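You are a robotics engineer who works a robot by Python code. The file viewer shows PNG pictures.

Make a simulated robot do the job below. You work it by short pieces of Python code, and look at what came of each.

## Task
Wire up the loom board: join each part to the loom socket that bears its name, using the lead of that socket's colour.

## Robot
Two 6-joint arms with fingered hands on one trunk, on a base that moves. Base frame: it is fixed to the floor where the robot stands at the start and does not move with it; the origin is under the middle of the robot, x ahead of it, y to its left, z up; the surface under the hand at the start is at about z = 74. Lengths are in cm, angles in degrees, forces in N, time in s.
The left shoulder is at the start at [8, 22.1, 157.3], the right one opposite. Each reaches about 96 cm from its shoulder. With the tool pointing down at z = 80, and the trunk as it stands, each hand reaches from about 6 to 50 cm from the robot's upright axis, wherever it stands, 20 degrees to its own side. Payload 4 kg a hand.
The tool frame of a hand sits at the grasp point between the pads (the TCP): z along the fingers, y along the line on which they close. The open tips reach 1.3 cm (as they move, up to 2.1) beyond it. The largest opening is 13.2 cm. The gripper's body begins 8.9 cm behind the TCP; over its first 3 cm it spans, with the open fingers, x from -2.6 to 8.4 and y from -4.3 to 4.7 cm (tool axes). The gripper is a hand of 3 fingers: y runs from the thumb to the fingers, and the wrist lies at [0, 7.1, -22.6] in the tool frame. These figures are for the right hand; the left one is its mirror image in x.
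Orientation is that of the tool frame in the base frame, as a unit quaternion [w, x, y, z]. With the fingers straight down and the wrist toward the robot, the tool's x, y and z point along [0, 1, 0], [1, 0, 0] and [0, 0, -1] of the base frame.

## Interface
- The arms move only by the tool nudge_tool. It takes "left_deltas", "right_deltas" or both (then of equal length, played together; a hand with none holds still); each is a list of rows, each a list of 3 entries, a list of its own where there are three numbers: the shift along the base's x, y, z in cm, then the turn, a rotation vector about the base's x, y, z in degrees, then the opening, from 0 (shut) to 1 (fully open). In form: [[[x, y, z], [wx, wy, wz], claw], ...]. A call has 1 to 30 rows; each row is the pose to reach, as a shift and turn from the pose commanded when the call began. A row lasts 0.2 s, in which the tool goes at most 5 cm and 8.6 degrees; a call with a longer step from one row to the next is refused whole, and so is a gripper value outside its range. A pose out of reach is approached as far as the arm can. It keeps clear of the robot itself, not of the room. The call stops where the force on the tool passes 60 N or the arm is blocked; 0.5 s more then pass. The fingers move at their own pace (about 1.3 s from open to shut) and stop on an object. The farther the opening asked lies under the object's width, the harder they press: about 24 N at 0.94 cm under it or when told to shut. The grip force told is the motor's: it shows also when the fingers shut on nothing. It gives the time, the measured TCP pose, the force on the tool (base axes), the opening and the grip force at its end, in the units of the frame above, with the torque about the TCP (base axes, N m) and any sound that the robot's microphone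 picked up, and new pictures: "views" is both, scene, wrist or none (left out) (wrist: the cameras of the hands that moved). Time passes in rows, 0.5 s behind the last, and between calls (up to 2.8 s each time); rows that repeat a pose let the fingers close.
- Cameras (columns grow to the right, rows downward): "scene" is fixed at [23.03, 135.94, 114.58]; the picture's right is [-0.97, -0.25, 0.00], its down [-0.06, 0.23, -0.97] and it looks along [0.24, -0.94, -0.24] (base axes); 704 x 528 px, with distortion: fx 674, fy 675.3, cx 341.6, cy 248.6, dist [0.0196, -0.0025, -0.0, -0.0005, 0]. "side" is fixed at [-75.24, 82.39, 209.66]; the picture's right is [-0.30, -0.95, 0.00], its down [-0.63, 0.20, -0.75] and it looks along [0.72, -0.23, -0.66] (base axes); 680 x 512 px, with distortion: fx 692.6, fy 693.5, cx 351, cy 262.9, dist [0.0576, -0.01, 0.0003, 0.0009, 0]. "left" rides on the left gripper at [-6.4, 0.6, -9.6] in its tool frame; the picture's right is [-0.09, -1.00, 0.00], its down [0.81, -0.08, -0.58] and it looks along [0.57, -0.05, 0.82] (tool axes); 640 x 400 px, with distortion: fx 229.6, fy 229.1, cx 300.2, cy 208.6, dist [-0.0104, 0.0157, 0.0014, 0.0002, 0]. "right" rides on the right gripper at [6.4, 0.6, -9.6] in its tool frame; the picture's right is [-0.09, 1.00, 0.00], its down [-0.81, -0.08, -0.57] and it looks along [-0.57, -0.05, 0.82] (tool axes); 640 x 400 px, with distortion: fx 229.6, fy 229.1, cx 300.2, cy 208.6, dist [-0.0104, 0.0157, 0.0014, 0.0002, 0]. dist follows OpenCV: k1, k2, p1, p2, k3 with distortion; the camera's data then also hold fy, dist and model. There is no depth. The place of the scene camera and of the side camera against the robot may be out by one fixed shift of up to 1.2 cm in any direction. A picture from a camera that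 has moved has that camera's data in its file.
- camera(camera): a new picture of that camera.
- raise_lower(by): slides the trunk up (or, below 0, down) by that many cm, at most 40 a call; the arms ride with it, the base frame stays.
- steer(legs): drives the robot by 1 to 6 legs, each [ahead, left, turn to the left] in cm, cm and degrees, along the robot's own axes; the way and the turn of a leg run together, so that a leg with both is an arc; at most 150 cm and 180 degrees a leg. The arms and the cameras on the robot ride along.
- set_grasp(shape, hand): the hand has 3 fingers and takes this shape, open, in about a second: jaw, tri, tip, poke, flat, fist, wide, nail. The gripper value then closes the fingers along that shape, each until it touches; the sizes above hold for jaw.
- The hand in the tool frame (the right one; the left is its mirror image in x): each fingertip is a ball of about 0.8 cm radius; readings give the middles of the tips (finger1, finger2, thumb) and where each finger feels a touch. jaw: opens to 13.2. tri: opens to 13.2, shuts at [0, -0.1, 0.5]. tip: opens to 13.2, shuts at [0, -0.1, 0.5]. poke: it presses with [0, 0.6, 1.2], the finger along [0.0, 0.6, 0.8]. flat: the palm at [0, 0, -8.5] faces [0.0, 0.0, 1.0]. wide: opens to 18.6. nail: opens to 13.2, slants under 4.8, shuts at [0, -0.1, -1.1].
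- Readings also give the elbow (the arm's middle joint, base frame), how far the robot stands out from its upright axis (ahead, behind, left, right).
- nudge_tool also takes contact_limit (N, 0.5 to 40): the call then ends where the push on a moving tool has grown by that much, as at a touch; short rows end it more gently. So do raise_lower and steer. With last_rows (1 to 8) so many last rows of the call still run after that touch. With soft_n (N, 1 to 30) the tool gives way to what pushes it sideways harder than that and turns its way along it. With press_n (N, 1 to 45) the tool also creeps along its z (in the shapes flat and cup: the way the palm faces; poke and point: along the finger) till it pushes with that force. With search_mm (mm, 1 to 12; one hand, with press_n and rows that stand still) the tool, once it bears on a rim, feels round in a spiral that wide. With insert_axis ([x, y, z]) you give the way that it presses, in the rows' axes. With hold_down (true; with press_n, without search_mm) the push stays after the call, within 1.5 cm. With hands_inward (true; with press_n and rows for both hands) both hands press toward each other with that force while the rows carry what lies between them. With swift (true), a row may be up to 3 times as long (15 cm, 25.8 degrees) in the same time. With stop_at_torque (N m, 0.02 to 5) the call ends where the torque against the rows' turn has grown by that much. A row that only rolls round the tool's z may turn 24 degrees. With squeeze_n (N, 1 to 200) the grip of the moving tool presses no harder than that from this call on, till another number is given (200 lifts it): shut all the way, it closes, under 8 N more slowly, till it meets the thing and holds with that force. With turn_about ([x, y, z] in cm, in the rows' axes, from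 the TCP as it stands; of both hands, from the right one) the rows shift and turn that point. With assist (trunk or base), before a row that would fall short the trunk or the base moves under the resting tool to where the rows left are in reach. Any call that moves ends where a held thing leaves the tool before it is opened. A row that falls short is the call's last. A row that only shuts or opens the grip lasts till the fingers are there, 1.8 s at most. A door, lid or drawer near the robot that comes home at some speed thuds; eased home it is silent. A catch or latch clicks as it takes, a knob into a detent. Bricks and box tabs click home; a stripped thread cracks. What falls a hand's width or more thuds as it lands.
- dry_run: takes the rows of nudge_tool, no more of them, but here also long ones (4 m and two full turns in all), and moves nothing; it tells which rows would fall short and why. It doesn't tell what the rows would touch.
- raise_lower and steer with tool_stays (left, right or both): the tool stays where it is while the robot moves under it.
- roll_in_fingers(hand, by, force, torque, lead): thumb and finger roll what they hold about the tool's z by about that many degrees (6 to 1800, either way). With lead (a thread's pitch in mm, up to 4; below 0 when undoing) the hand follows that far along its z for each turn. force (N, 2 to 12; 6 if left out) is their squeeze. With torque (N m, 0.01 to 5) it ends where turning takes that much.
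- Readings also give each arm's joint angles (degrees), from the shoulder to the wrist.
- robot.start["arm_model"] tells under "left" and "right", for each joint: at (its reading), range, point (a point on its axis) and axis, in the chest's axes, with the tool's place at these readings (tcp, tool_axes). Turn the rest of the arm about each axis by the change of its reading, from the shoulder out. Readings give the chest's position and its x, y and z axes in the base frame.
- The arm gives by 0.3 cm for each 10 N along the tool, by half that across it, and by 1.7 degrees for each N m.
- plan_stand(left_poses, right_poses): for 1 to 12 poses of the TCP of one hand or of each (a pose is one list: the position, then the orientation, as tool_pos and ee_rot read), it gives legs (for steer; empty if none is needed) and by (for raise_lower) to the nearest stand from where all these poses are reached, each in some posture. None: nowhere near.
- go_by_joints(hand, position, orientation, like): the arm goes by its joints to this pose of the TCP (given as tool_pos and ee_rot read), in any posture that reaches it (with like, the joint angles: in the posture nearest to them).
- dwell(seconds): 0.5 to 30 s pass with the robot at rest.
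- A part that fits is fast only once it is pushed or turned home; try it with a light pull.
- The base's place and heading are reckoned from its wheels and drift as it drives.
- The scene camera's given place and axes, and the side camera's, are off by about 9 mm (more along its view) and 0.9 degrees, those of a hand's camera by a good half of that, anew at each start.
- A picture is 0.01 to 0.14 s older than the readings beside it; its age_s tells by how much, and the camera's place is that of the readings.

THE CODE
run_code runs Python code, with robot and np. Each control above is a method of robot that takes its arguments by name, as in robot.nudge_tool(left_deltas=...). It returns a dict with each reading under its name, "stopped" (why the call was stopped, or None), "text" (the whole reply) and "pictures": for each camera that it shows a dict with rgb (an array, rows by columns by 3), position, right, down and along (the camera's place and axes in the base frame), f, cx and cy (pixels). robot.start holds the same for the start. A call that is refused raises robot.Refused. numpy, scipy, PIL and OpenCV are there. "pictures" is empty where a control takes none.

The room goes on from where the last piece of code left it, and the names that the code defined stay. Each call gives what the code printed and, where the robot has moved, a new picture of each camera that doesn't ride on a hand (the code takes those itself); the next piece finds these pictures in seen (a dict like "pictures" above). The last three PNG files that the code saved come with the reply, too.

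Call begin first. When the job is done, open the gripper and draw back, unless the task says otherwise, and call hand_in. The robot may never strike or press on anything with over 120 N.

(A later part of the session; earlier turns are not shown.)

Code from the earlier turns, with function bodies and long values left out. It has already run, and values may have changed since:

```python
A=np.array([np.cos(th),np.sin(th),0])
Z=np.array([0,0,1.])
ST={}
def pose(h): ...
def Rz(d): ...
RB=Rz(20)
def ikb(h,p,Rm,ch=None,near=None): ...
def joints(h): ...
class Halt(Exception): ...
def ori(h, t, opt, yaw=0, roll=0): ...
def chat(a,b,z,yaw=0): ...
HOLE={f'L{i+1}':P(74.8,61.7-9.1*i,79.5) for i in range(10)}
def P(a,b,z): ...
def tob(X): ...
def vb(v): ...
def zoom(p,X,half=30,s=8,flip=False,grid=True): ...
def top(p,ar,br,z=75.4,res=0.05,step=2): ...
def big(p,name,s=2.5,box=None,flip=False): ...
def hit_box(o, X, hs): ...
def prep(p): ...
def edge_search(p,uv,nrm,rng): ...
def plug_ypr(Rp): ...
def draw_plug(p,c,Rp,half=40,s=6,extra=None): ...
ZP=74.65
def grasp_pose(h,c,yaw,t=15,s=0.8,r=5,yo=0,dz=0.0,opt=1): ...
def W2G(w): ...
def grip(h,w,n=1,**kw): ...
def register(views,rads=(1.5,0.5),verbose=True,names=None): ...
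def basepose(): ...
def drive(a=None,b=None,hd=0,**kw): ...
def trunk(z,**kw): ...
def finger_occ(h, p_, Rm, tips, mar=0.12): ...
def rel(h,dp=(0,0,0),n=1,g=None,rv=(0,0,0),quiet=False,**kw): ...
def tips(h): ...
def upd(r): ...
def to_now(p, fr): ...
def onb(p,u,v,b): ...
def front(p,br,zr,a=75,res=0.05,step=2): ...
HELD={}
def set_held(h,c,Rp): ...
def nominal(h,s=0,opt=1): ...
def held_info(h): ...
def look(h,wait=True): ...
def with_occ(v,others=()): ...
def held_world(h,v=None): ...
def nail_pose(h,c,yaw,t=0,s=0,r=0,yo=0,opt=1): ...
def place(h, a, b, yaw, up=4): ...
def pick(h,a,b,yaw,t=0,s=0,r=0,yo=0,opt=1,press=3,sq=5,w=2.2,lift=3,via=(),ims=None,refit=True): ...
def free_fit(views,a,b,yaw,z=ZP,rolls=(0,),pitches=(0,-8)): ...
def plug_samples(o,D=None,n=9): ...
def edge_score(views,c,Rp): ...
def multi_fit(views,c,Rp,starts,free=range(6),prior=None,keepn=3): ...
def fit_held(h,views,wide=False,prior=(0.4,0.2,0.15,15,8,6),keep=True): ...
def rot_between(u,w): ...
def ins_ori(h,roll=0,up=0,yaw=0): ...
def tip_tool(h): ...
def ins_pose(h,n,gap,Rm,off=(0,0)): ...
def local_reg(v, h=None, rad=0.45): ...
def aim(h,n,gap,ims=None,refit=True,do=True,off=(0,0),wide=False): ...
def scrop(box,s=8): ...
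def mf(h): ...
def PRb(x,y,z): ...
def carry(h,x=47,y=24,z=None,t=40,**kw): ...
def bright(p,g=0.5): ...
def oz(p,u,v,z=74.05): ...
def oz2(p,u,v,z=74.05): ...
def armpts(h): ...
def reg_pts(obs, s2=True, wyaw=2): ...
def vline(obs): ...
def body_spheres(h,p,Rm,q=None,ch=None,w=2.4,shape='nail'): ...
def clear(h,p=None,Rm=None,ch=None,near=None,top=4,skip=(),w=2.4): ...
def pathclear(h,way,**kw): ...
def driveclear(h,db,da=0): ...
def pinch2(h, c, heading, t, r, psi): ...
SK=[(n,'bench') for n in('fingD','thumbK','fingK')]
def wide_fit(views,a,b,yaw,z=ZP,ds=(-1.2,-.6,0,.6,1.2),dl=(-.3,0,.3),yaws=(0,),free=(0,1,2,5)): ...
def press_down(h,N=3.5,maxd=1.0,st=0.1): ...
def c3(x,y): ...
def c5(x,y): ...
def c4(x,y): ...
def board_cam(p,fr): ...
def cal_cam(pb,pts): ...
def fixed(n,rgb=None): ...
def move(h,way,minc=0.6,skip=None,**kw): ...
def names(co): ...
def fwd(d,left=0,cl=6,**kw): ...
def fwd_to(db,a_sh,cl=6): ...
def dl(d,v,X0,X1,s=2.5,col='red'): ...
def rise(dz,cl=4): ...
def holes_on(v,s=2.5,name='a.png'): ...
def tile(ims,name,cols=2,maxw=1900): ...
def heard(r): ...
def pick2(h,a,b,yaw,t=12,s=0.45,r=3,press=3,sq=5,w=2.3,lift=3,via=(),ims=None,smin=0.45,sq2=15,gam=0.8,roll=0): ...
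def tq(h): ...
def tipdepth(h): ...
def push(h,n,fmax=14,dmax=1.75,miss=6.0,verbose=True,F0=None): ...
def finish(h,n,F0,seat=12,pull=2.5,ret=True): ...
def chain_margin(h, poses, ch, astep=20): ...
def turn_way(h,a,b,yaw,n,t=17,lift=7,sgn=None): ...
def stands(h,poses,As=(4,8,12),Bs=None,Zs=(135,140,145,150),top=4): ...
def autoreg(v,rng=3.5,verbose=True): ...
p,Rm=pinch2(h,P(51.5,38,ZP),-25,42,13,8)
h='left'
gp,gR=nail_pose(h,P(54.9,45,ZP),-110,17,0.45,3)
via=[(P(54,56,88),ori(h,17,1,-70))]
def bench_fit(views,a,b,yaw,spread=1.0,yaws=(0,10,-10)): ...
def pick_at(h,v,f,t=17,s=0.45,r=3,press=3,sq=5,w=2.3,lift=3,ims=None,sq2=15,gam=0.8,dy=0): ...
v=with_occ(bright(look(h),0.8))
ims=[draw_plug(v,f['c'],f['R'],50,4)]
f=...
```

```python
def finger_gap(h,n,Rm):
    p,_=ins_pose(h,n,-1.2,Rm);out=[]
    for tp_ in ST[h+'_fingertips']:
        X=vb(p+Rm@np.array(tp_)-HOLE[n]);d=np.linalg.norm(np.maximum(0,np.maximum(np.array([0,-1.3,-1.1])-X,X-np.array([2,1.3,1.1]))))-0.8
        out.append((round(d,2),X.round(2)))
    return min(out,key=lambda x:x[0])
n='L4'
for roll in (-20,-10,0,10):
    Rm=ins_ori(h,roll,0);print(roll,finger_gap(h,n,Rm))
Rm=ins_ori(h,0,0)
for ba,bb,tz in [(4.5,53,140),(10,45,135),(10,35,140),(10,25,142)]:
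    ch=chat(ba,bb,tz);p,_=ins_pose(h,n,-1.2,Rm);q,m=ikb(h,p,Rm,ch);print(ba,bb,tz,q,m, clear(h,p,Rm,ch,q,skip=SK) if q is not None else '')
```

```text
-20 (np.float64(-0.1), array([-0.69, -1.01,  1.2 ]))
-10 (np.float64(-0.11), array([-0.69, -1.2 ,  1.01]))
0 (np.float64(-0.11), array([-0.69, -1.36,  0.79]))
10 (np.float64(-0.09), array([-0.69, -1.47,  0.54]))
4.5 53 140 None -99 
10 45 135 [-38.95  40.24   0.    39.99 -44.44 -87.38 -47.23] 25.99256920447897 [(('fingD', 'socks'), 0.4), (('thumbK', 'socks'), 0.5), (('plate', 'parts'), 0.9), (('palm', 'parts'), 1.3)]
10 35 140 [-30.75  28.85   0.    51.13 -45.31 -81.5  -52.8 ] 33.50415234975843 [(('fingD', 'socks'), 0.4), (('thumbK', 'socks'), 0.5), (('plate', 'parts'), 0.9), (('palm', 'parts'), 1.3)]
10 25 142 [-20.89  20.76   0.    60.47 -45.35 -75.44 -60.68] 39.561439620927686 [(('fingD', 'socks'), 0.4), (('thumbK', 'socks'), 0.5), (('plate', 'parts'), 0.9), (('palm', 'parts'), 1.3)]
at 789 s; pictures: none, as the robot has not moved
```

```python
move(h,[(pose(h)[0]+4*Z,None),(P(58,44,83),ori(h,22,1,-55)),(P(60,42,83),ins_ori(h,0,0))],step=2.5,astep=6)
drive(10,30,0,tool_stays='left')
v=with_occ(look(h));autoreg(v,2.0);f=fit_held(h,[v]);print(basepose())
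Rm=ins_ori(h,0,0);p3,_=ins_pose(h,n,3.0,Rm)
move(h,[(p3-3*A+1*Z,Rm),(p3,Rm)],step=2,astep=6)
ims=[]
e,v=aim(h,n,2.0,ims)
e,v=aim(h,n,0.5,ims)
e,v=aim(h,n,0.5,ims,do=False)
tile(ims,'a.png',3)
```

```text
left t 793.8 pos [59.94 42.09 82.95] F [-0.63  0.32  0.1 ] w 0.77 gf 10.4 q [-46.2, 26.8, 0.0, 62.5, -44.1, -98.2, -49.1] stopped None
base [10.3 29.9  0.7] None
coarse 0.283 -0.75 [-0.   0.4  0. ]
register: n 7 med px 0.29 inl 7 dyaw 0.1 shift [ 0.1  -0.01 -0.03] ORGz -0.04
  (2nd c_tool [ 0.25 -0.19 -0.44] yaw 9.6 pin-up -21.9 roll 22.3 tip_tool [ 2.54 -0.58  0.5 ] s 0.526
  held c_tool [ 0.23 -0.2  -0.46] yaw 9.7 pin-up -21.8 roll 23.1 tip_tool [ 2.52 -0.59  0.47] s 0.528
(np.float64(10.347007065610672), np.float64(28.7916638404519), np.float64(1.3948370103028438))
left t 801.9 pos [69.5  34.52 78.62] F [0.95 0.01 0.3 ] w 0.77 gf 11.0 q [-29.2, 15.8, 0.0, 71.7, -44.7, -84.8, -59.8] stopped None
  (2nd c_tool [ 0.19 -0.2  -0.52] yaw 10.1 pin-up -21.2 roll 27.6 tip_tool [ 2.48 -0.61  0.38] s 0.466
  held c_tool [ 0.19 -0.2  -0.52] yaw 10.1 pin-up -21.3 roll 27.8 tip_tool [ 2.48 -0.61  0.38] s 0.468
  holes ['L2', 'L4', 'L6'] shift [ 0.05  0.1  -0.03] res 2.0
  hole-tip [3.03 0.01 0.06] plug ypr [ 0.46  0.23 24.09]
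  (2nd c_tool [ 0.14 -0.21 -0.63] yaw 10.8 pin-up -20.3 roll 23.0 tip_tool [ 2.45 -0.65  0.24] s 0.485
  held c_tool [ 0.15 -0.21 -0.61] yaw 10.8 pin-up -20.3 roll 23.1 tip_tool [ 2.46 -0.65  0.26] s 0.485
  holes ['L6'] shift [0.08 0.03 0.13] res 0.2
  hole-tip [ 2.05  0.   -0.06] plug ypr [ 1.16  1.17 19.03]
  (2nd c_tool [ 0.14 -0.2  -0.6 ] yaw 10.6 pin-up -20.8 roll 25.8 tip_tool [ 2.44 -0.63  0.29] s 0.515
  held c_tool [ 0.14 -0.2  -0.6 ] yaw 10.6 pin-up -20.9 roll 25.7 tip_tool [ 2.44 -0.63  0.29] s 0.517
  holes ['L3'] shift [0.04 0.01 0.16] res 0.1
  hole-tip [ 0.38 -0.04 -0.04] plug ypr [ 1.06  0.76 21.77]
at 807 s; pictures: scene, side, a.png
```

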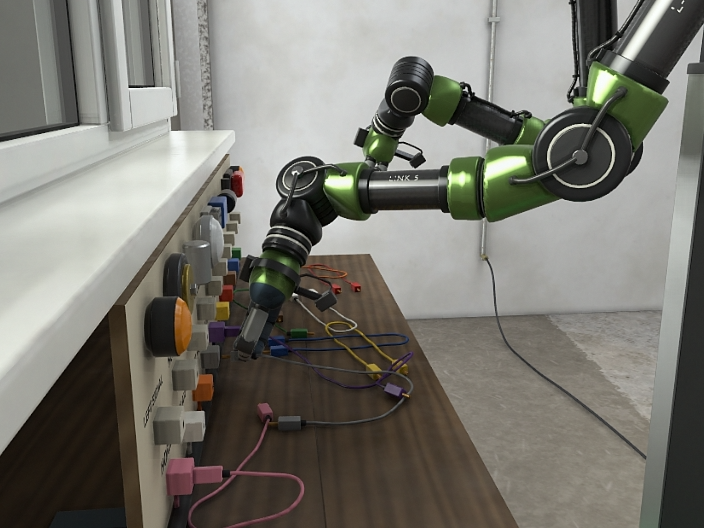

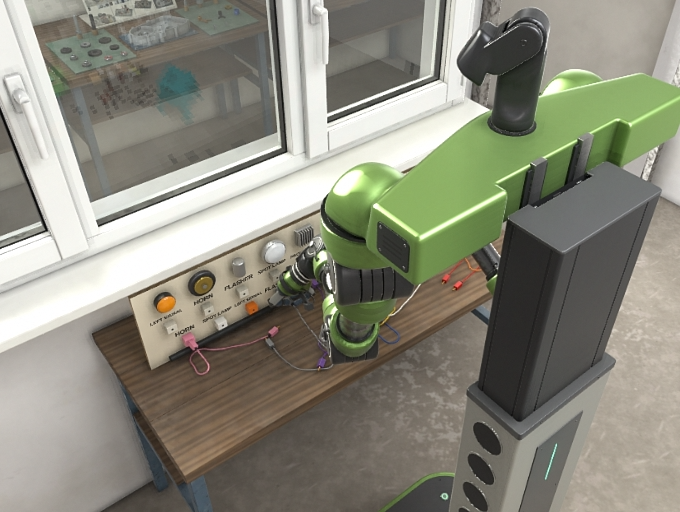

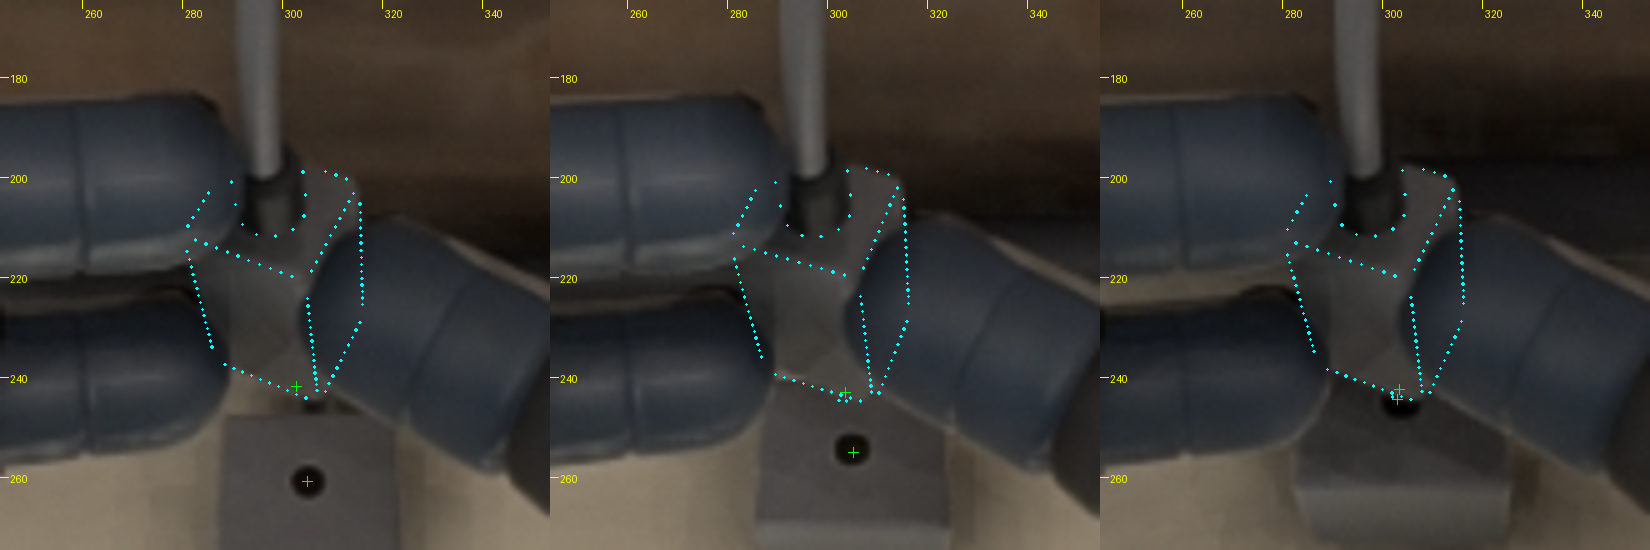

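```python
res,F0=push(h,n);print(res)
if res=='home':
    finish(h,n,F0)
v=look(h);tile([zoom(v,HOLE[n],50,6),scrop((190,320,270,390),8)],'a.png')
```

```text
d -0.22 F [ 0.2 -0.6 -0.5] T [-0.04 -0.02  0.04] 
d -0.23 F [ 0.  -0.1 -0.2] T [-0.02  0.01  0.06] 
d 0.12 F [-1.5  0.7  0.3] T [-0.03 -0.04  0.05] 
d 0.20 F [-2.5 -0.2 -0.3] T [-0.06 -0.04  0.06] 
d 0.28 F [-3.8 -1.2  0.2] T [-0.03 -0.04  0.03] 
d 0.39 F [-4.1  0.6  1.2] T [-0.02 -0.09  0.09] 
d 0.49 F [-6.2 -0.3  0.4] T [-0.03 -0.04  0.04] 
d 0.54 F [-7.4 -0.8  0.3] T [-0.03 -0.06  0.03] 
d 0.73 F [-9.1 -1.3  0.4] T [-0.02 -0.11  0.02] 
d 0.75 F [-11.7  -1.5   1.4] T [-0.01 -0.12 -0.02] 
d 0.97 F [-8.7 -0.1  1.9] T [ 0.01 -0.08  0.02] heard: snap
home
  seat d 1.05 F [-12.3   0.2   3.5]; pull d 1.00 F [ 4.7 -0.   0.7]
at 832 s; pictures: scene, side, a.png
```

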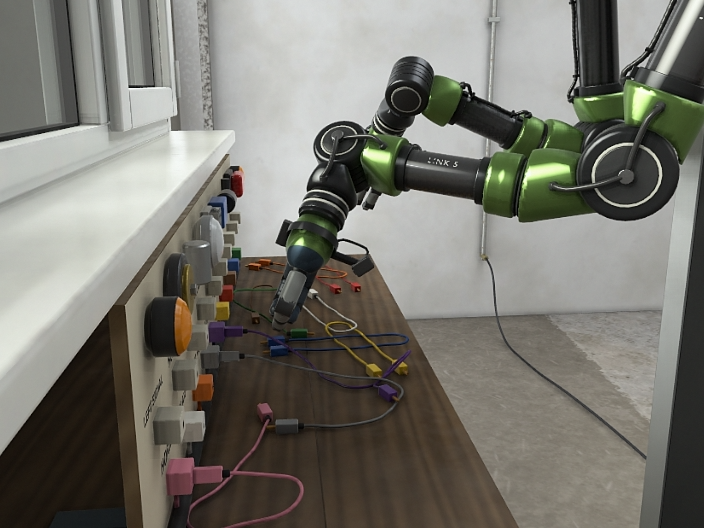

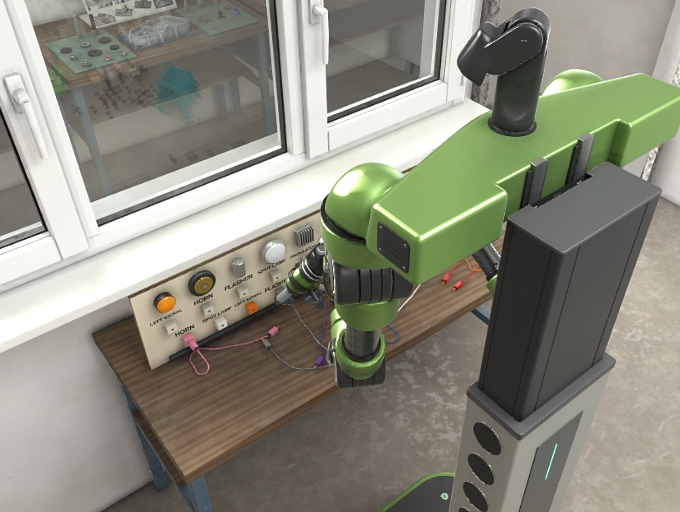

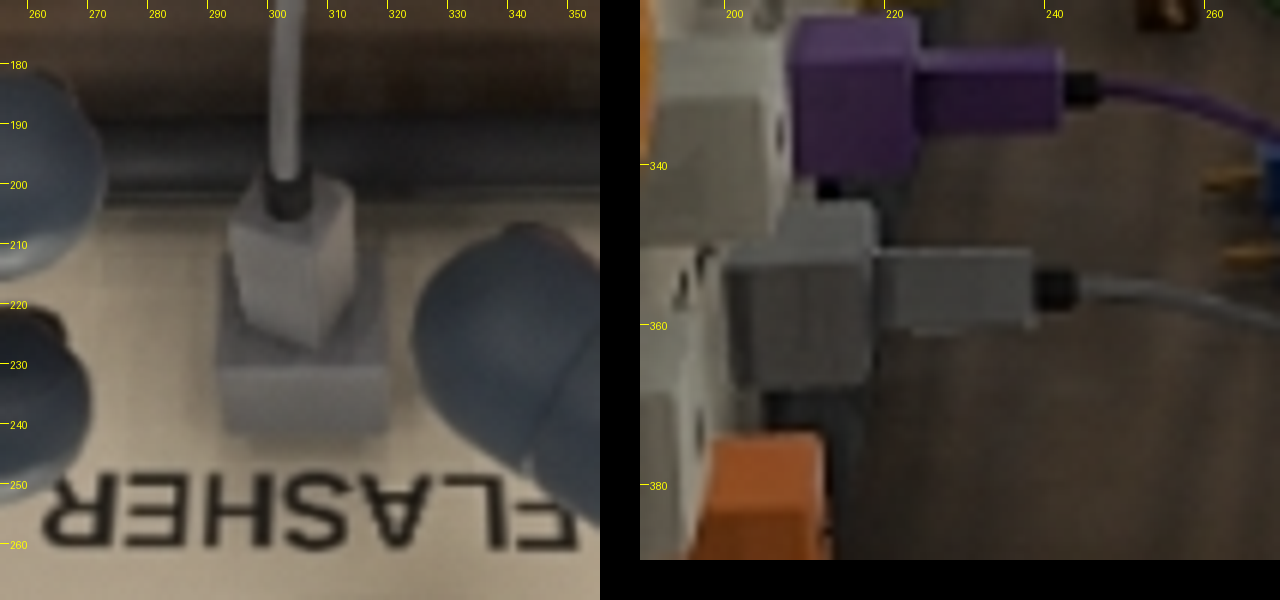

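```python
move(h,(P(60,45,86),ori(h,15,1,-10)),step=3,quiet=True)
v=with_occ(look(h))
fp=bench_fit([v],69.3,42,-70,spread=2);fg=bench_fit([v],66.5,44,0,spread=2)
for f in (fp,fg): print(tob(f['c']),f['yaw'],f['s'])
tile([big(v,None,1.5),top(v,(46,76),(26,72),74.6,0.05,4)],'a.png')
```

```text
[69.09 42.11 74.65] -74.38060762811034 0.76
[67.11 45.8  74.65] 0.8393298077458784 0.441
at 834 s; pictures: scene, side, a.png
```

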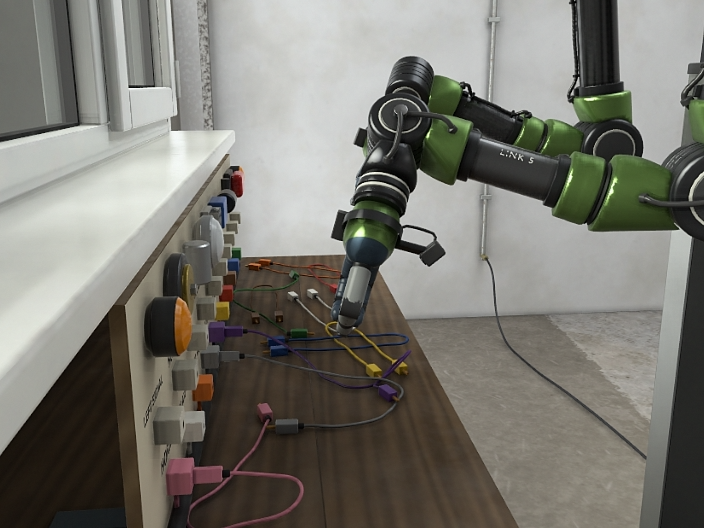

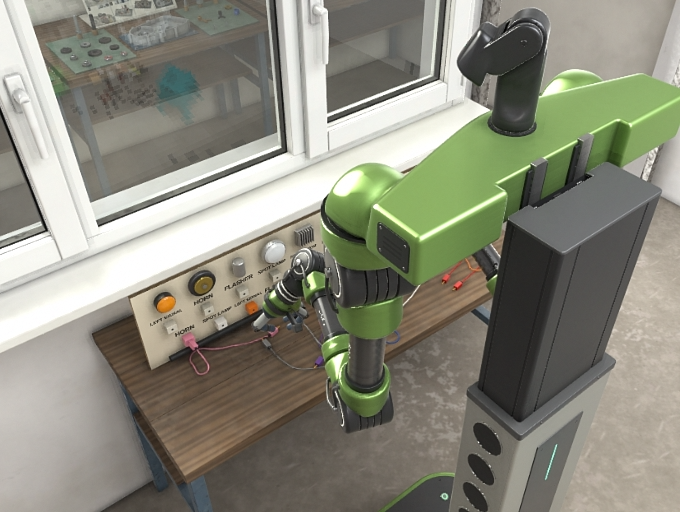

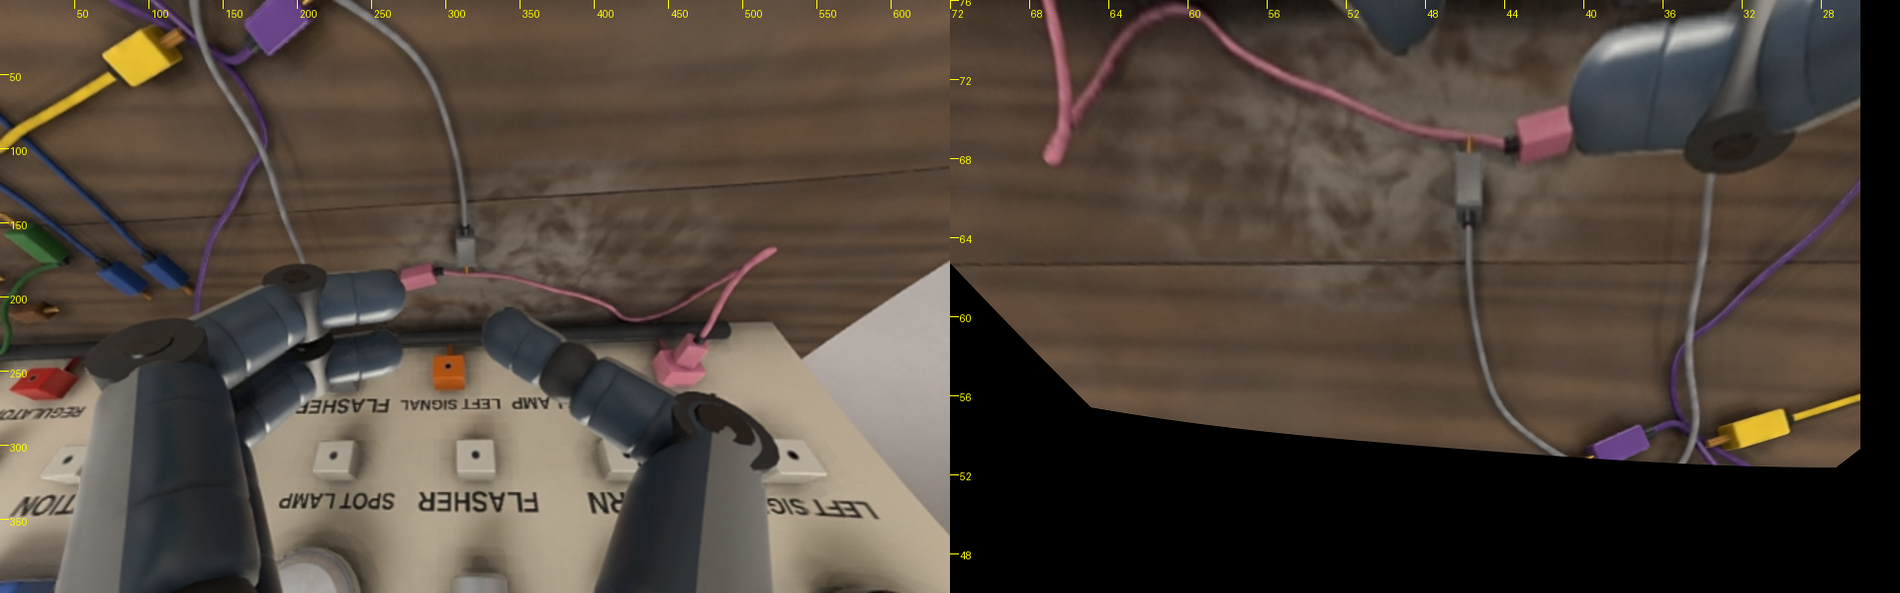

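```python
trunk(148)
ims=[]
try: f=pick2(h,67.1,45.8,0.8,t=14,s=0.7,r=3,ims=ims,smin=0.4)
finally:
    if ims: tile(ims,'a.png',3)
```

```text
bench fit [66.52 45.8  74.65] -0.8 s 0.76
  z plan 74.02 74.09 74.09 74.2 w 0.8
  expect c_tool [ 0.57 -0.26 -0.63] yaw -0.2 pin-up -14.0 roll 2.9 tip_tool [ 3.   -0.25 -0.02]
   tips [[-1.17, 1.05, -1.12], [1.2, 1.26, -1.03], [-0.03, -1.09, -1.34]] touch [[-1.06, 0.49, -0.87], [0.97, 0.81, -0.87], [0.03, -0.53, -1.1]] w 0.67 gf 14.6
  (2nd c_tool [ 0.57 -0.09 -0.56] yaw 7.1 pin-up -10.2 roll 19.7 tip_tool [ 3.01 -0.4  -0.12] s 0.553
  held c_tool [ 0.6  -0.09 -0.53] yaw 7.2 pin-up -9.9 roll 19.6 tip_tool [ 3.05 -0.4  -0.09] s 0.561
at 847 s; pictures: scene, side, a.png
```

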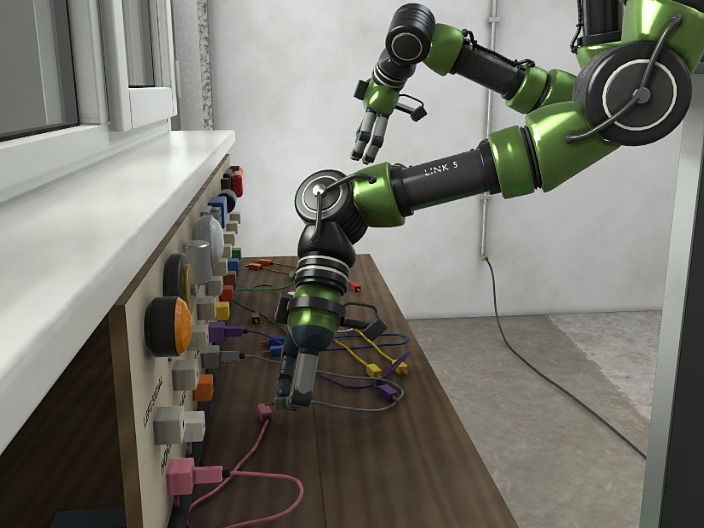

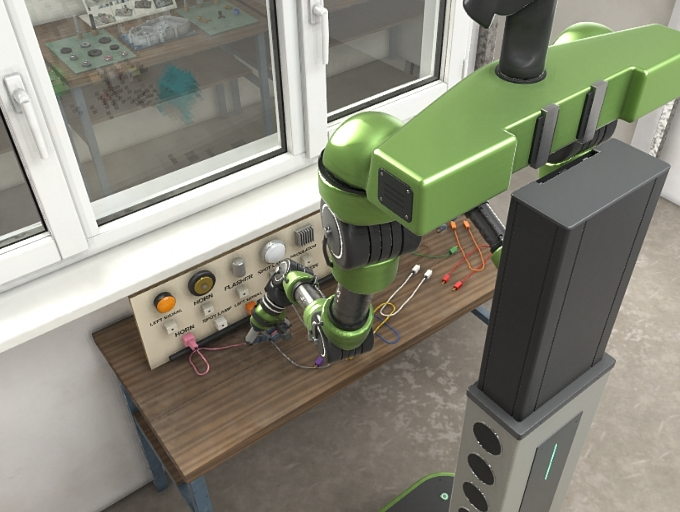

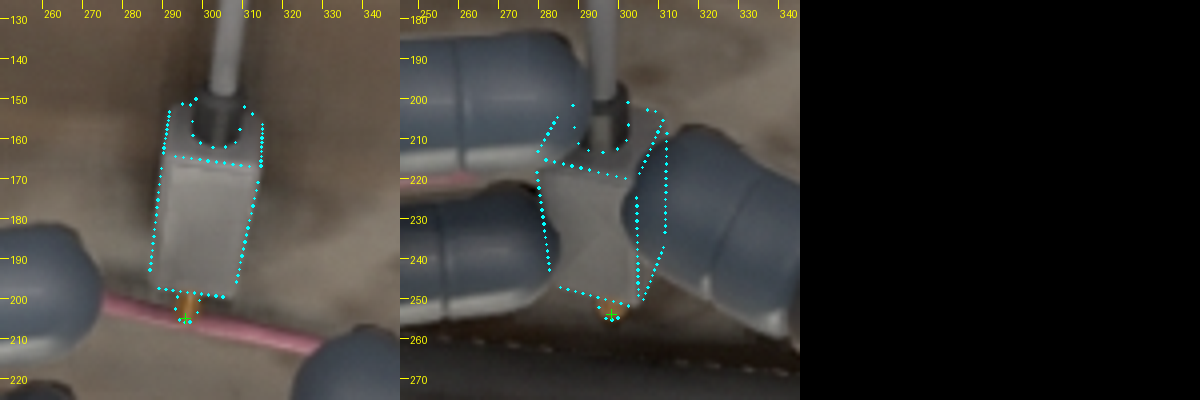

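```python
def hyaw(h):
    # plug's yaw against the hand's
    Rm=ori(h,14,1,0);u=vb(Rm@HELD[h][1][:,0]);return np.degrees(np.arctan2(u[1],u[0]))
def park(h,a,b,yaw,via=(),t=14,r=3,up=4):
    gp,gR=nail_pose(h,P(a,b,ZP),yaw-hyaw(h),t,0.6,r)
    move(h,list(via)+[(gp+3*Z,gR),(gp+0.9*Z,gR)],step=2,astep=6,quiet=True)
    move(h,(gp-0.1*Z,gR),step=0.2,contact_limit=2.5,quiet=True,minc=0.2)
    grip(h,2.3);rel(h,(0,0,up),3,quiet=True);HELD.pop(h,None)
via=[(P(63,46,86),ori(h,14,1,0)),(P(58,52,88),ori(h,14,1,30)),(P(54,55,82),ori(h,16,1,70))]
gp,gR=nail_pose(h,P(52,57,ZP),110,14,0.6,3)
print([round(ikb(h,*w_,None,joints(h))[1]) for w_ in via+[(gp+3*Z,gR),(gp,gR)]])
park(h,52,57,115,via)
v=look(h);big(v,'a.png',1.5)
```

```text
[24, 5, -4, 1, 7]
Traceback (most recent call last):
  File "code138", line 12, in <module>
    park(h,52,57,115,via)
    ~~~~^^^^^^^^^^^^^^^^^
  File "code138", line 6, in park
    move(h,list(via)+[(gp+3*Z,gR),(gp+0.9*Z,gR)],step=2,astep=6,quiet=True)
    ~~~~^^^^^^^^^^^^^^^^^^^^^^^^^^^^^^^^^^^^^^^^^^^^^^^^^^^^^^^^^^^^^^^^^^^
  File "code69", line 17, in move
    return _move0(h,w2,**kw)
  File "code7", line 70, in move
    if (m<minm or j>45) and not force: raise Halt(f'path bad: margin {m} jump {j} q {q}')
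                                       ^^^^^^^^^^^^^^^^^^^^^^^^^^^^^^^^^^^^^^^^^^^^^^^^^^
Halt: path bad: margin -4.4 jump 5.7 q [   1.97   11.5     0.     59.22   -1.48 -109.83   20.09]
at 847 s; pictures: none, as the robot has not moved
```

```python
for ro in (-15,0,15):
    via=[(P(63,46,86),ori(h,14,1,0,ro/2)),(P(58,52,88),ori(h,14,1,30,ro)),(P(54,55,82),ori(h,16,1,70,ro))]
    gp,gR=nail_pose(h,P(52,57,ZP),110,14,0.6,-ro)
    print(ro,[round(ikb(h,*w_,None,joints(h))[1]) for w_ in via+[(gp+3*Z,gR),(gp,gR)]],plug_ypr(gR@HELD[h][1]),clear(h,gp,gR,top=2))
```

```text
-15 [26, 13, 7, 8, 14] [117.88   2.01   2.98] [(('thumbK', 'bench'), 1.6), (('fingD', 'bench'), 1.8)]
0 [24, 5, -4, -1, 6] [117.1    3.97  17.88] [(('fingD', 'bench'), 0.4), (('fingK', 'bench'), 2.8)]
15 [21, -2, -11, -4, -99] [115.83   5.67  32.83] [(('fingD', 'bench'), -0.2), (('fingK', 'bench'), 1.8)]
at 847 s; pictures: none, as the robot has not moved
```

```python
via=[(P(63,46,86),ori(h,14,1,0,-8)),(P(58,52,88),ori(h,14,1,30,-15)),(P(54,55,82),ori(h,16,1,70,-15))]
park(h,52,57,115,via,t=12,r=15)
v=look(h);big(v,'a.png',1.5)
```

```text
at 857 s; pictures: scene, side, a.png
```

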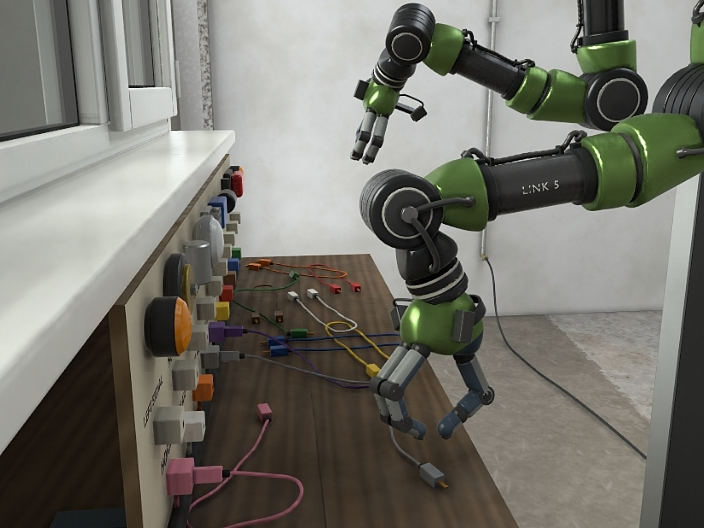

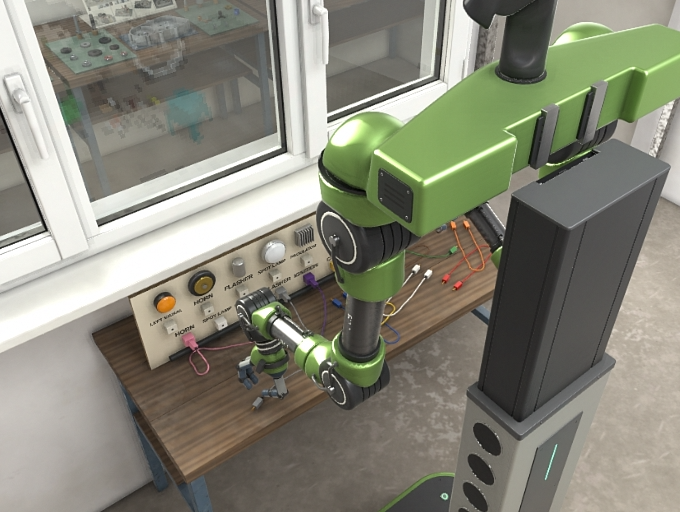

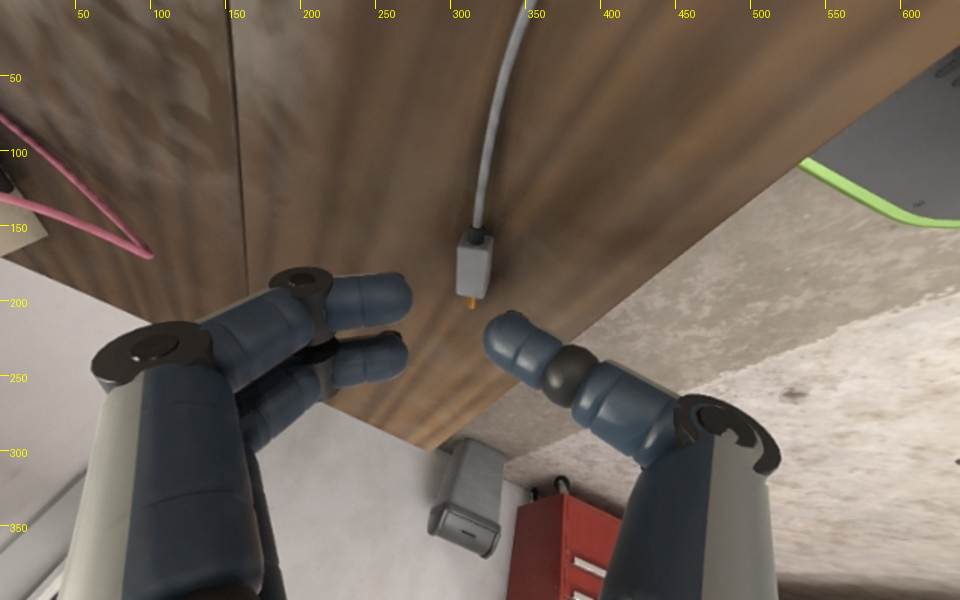

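```python
gp,gR=nail_pose(h,P(69.1,42.1,ZP),-56,14,0.5,0)
print(clear(h,gp,gR,skip=SK,w=2.9),ikb(h,gp,gR,None,joints(h)))
grip(h,2.9)
move(h,[(P(54,54,84),ori(h,14,1,60,-15)),(P(60,47,86),ori(h,14,1,0,-5)),(P(66,44,82),ori(h,14,1,-50)),(gp+2*Z-1.0*A,gR)],step=3,quiet=True)
v=with_occ(bright(look(h),0.8));f=bench_fit([v],69.1,42.1,-74);print(tob(f['c']),f['yaw'],f['s'])
ims=[draw_plug(v,f['c'],f['R'],50,4)]
try:
    if f['s']>0.6: f=pick_at(h,v,f,t=14,s=0.5,r=0,w=2.9,ims=ims,dy=18,lift=1.6)
finally: tile(ims,'a.png',2)
```

```text
[(('thumbK', 'socks'), 0.5), (('thumbK', 'board'), 2.5), (('palm', 'socks'), 3.4), (('palm', 'parts'), 4.8)] (array([ -12.29,   15.1 ,    0.  ,   51.72,  -35.93,  -33.8 , -105.47]), np.float64(37.72343224498223))
[69.29 42.19 74.65] -76.26646385371029 0.725
  z plan 74.10 74.2 74.18 74.14 w 0.92
  expect c_tool [ 0.44 -0.03 -0.42] yaw -0.2 pin-up -14.1 roll -0.2 tip_tool [ 2.86 -0.03  0.19]
   tips [[-1.16, 1.24, -1.16], [1.17, 1.28, -1.01], [-0.04, -1.13, -1.31]] touch [[-0.75, 0.81, -1.06], [1.11, 0.57, -1.11], [0.05, -0.63, -1.22]] w 0.9 gf 10.4
  (2nd c_tool [ 0.1  -0.03 -0.8 ] yaw 5.6 pin-up -12.3 roll 4.6 tip_tool [ 2.53 -0.27 -0.26] s 0.669
  held c_tool [ 0.1  -0.03 -0.79] yaw 5.6 pin-up -12.3 roll 4.7 tip_tool [ 2.53 -0.27 -0.26] s 0.673
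at 871 s; pictures: scene, side, a.png
```

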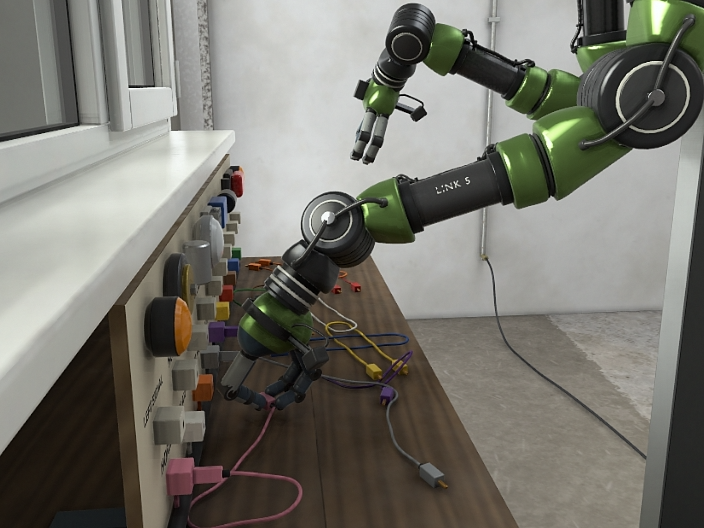

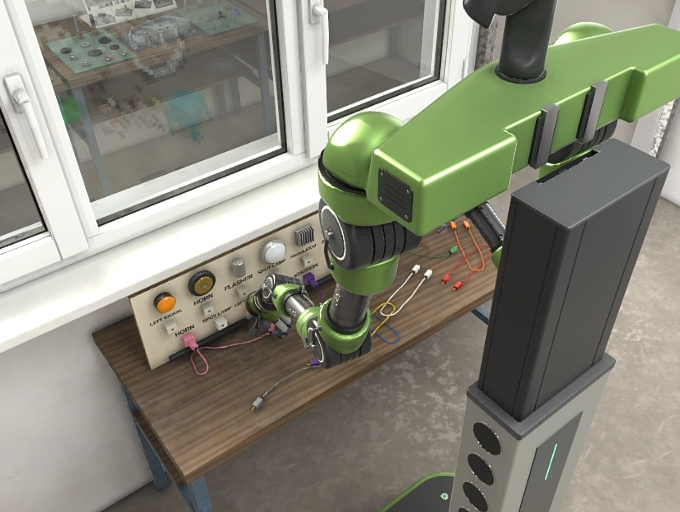

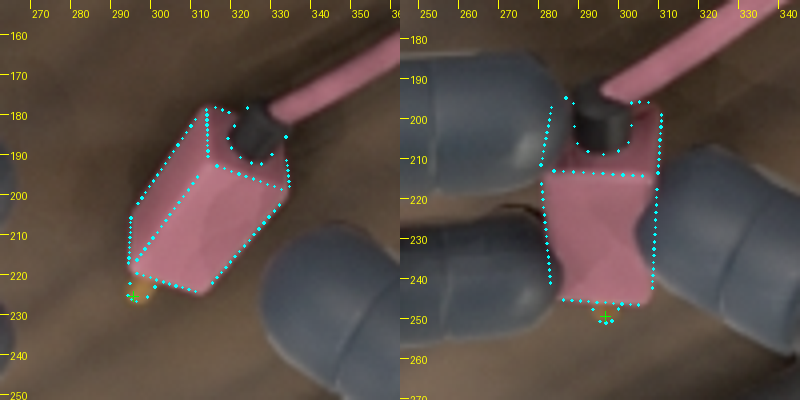

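```python
ims=[]
W=[[(P(65,43,78),ori(h,14,1,-50)),(P(59,46,83),ori(h,14,1,-30))],[(P(55,54,86),ori(h,14,1,10,-8))],[(P(54,64,86),ori(h,14,1,55,-15))],[(P(55,73,83),ori(h,14,1,100,-18))]]
for w_ in W:
    move(h,w_,step=2,astep=6,quiet=True,contact_limit=3) if False else move(h,w_,step=2,astep=6,quiet=True)
    ims.append(scrop((140,300,560,528),1.5));print(vb(ST[h+'_force']))
tile(ims,'a.png',2)
```

```text
[ 0.61 -0.72 -0.5 ]
[ 0.12  0.38 -0.3 ]
[ 0.16  0.16 -0.2 ]
[-0.31 -0.63 -0.5 ]
at 880 s; pictures: scene, side, a.png
```

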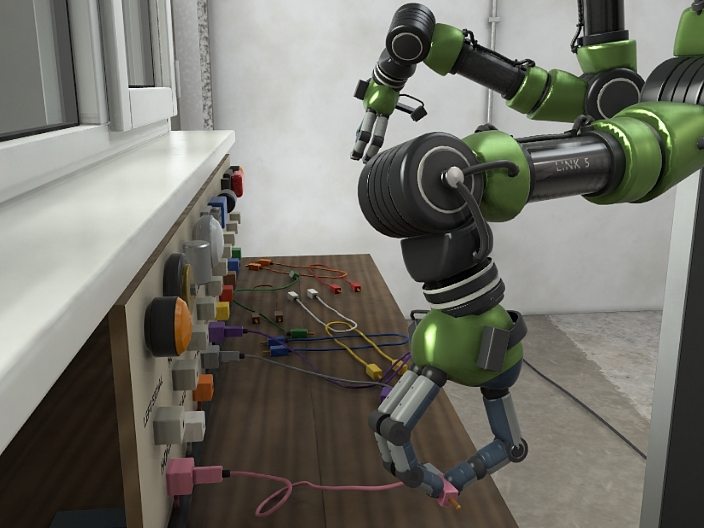

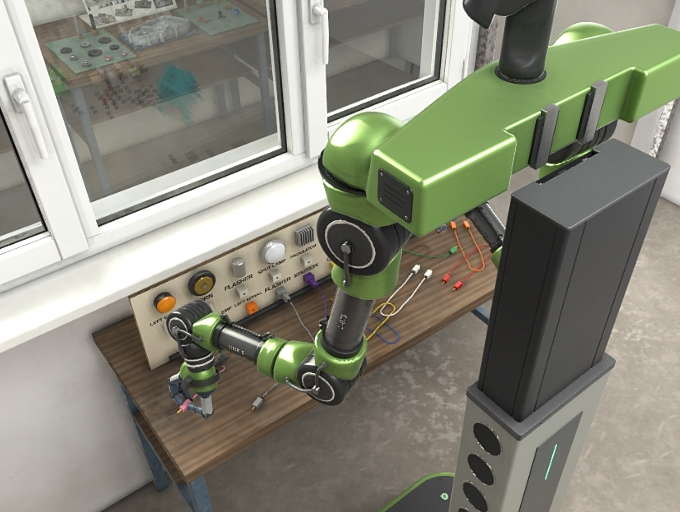

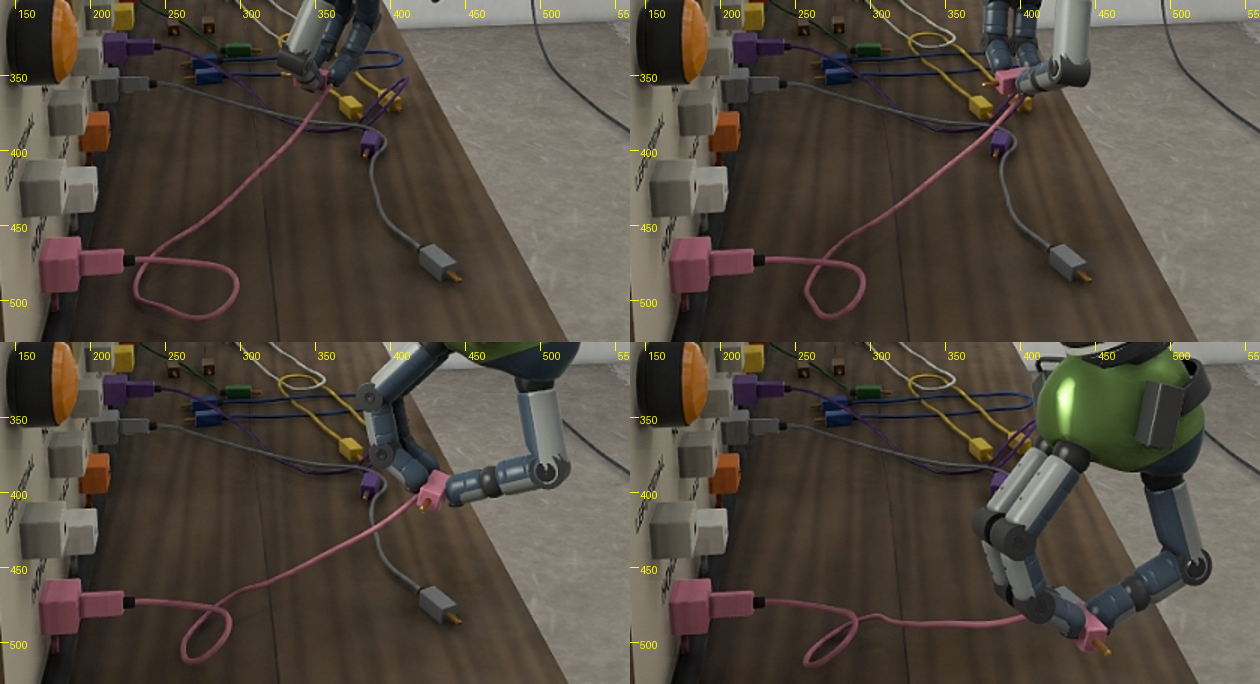

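```python
park(h,57,73,100,t=12,r=8)
move(h,[(P(54,66,84),ori(h,14,1,60,-15)),(P(48,48,90),ori(h,12,1,-10,0)),(P(48,38,90),ori(h,5,1,-20,0))],step=3,quiet=True)
v=with_occ(look(h));autoreg(v,1.0)
tile([big(v,None,1.5),top(v,(44,76),(10,60),74.6,0.053,4)],'a.png')
```

```text
coarse 0.347 0 [-0. -0.  0.]
register: n 7 med px 0.2 inl 7 dyaw 0.2 shift [0.04 0.02 0.08] ORGz 0.05
at 892 s; pictures: scene, side, a.png
```

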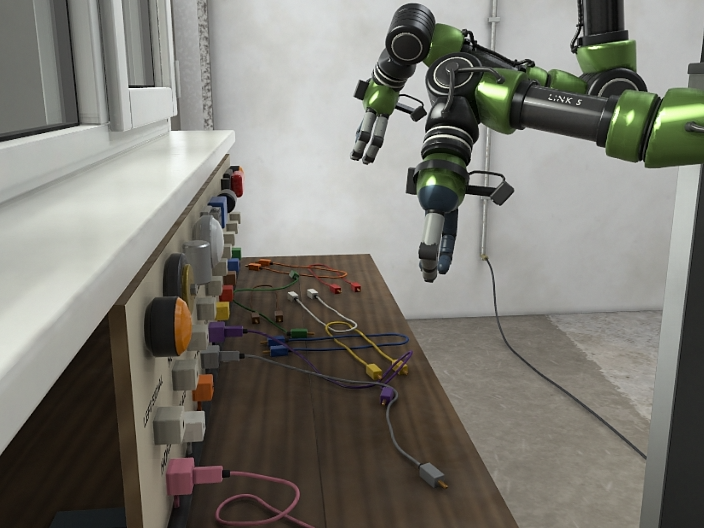

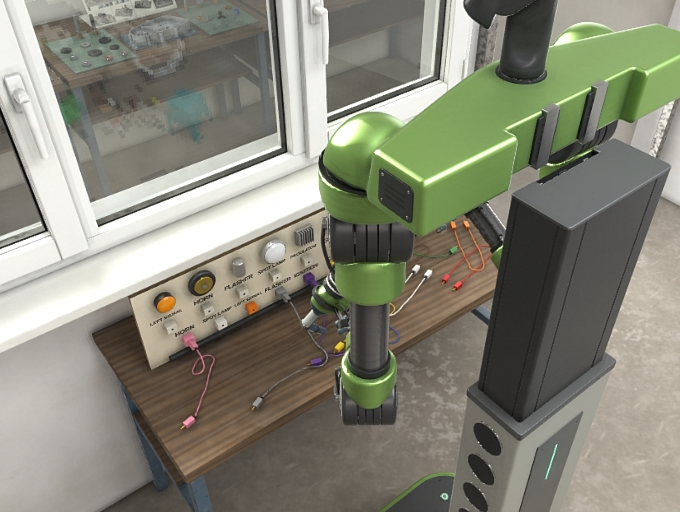

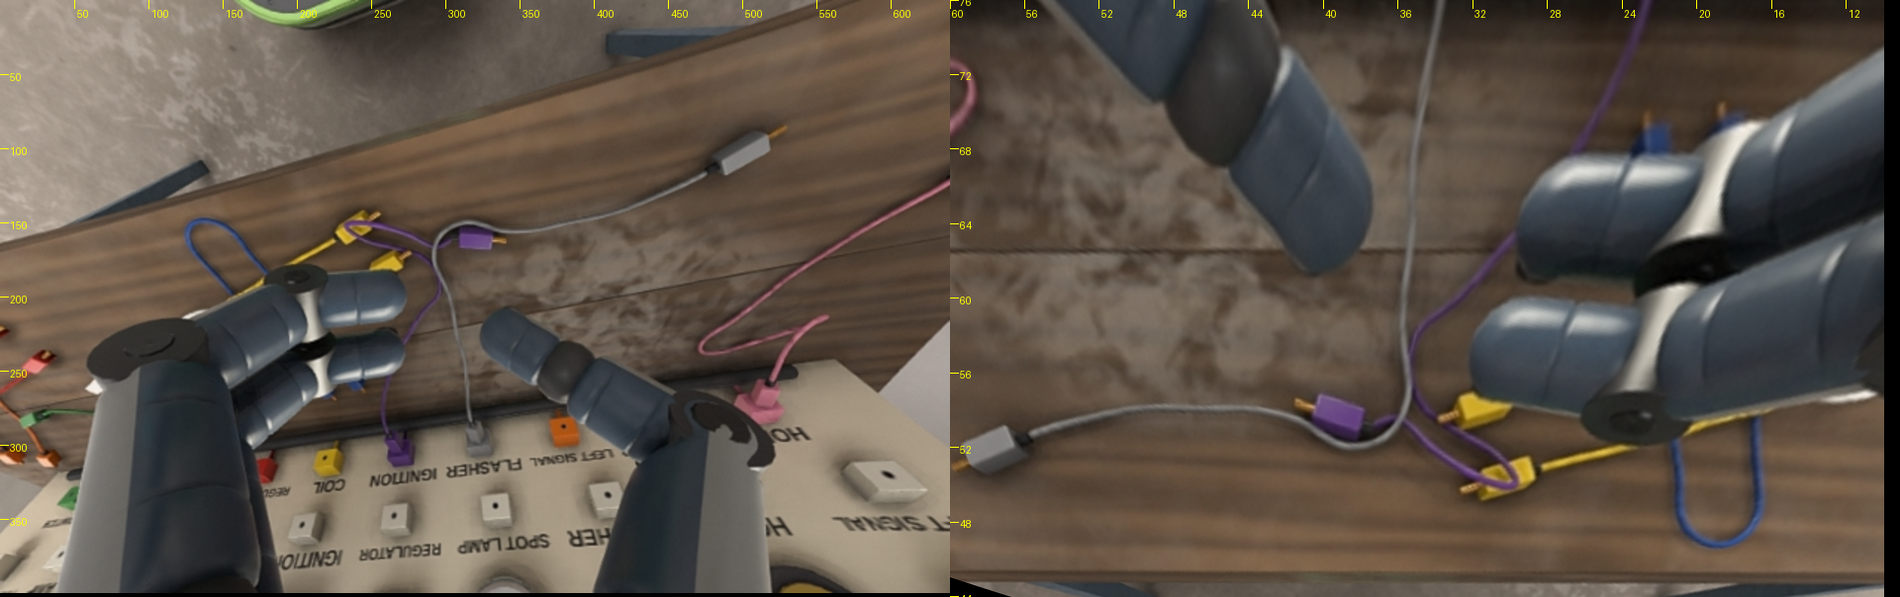

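```python
move(h,(P(54,45,95),ori(h,15,1,0)),step=3,quiet=True)
print(tob(pose('right')[0]),ST['trunk travel left (down, up)'])
drive(10,-36,0)
v=with_occ(look(h));autoreg(v);print(basepose())
move(h,(P(52,-22,86),ori(h,5,1,-20)),step=3,quiet=True)
v=with_occ(look(h))
tile([big(v,None,1.5),top(v,(46,76),(-38,-2),74.4,0.05,4)],'a.png')
```

```text
[52.76 -1.36 99.97] [-73.3, 10.7]
base [  9.6 -34.8   1.3] None
coarse 0.328 0 [0.1 1.5 0. ]
register: n 7 med px 0.09 inl 7 dyaw -0.2 shift [-0.16  0.04 -0.04] ORGz 0.01
(np.float64(9.698998629180537), np.float64(-36.55950801444583), np.float64(1.4947622576469612))
at 900 s; pictures: scene, side, a.png
```

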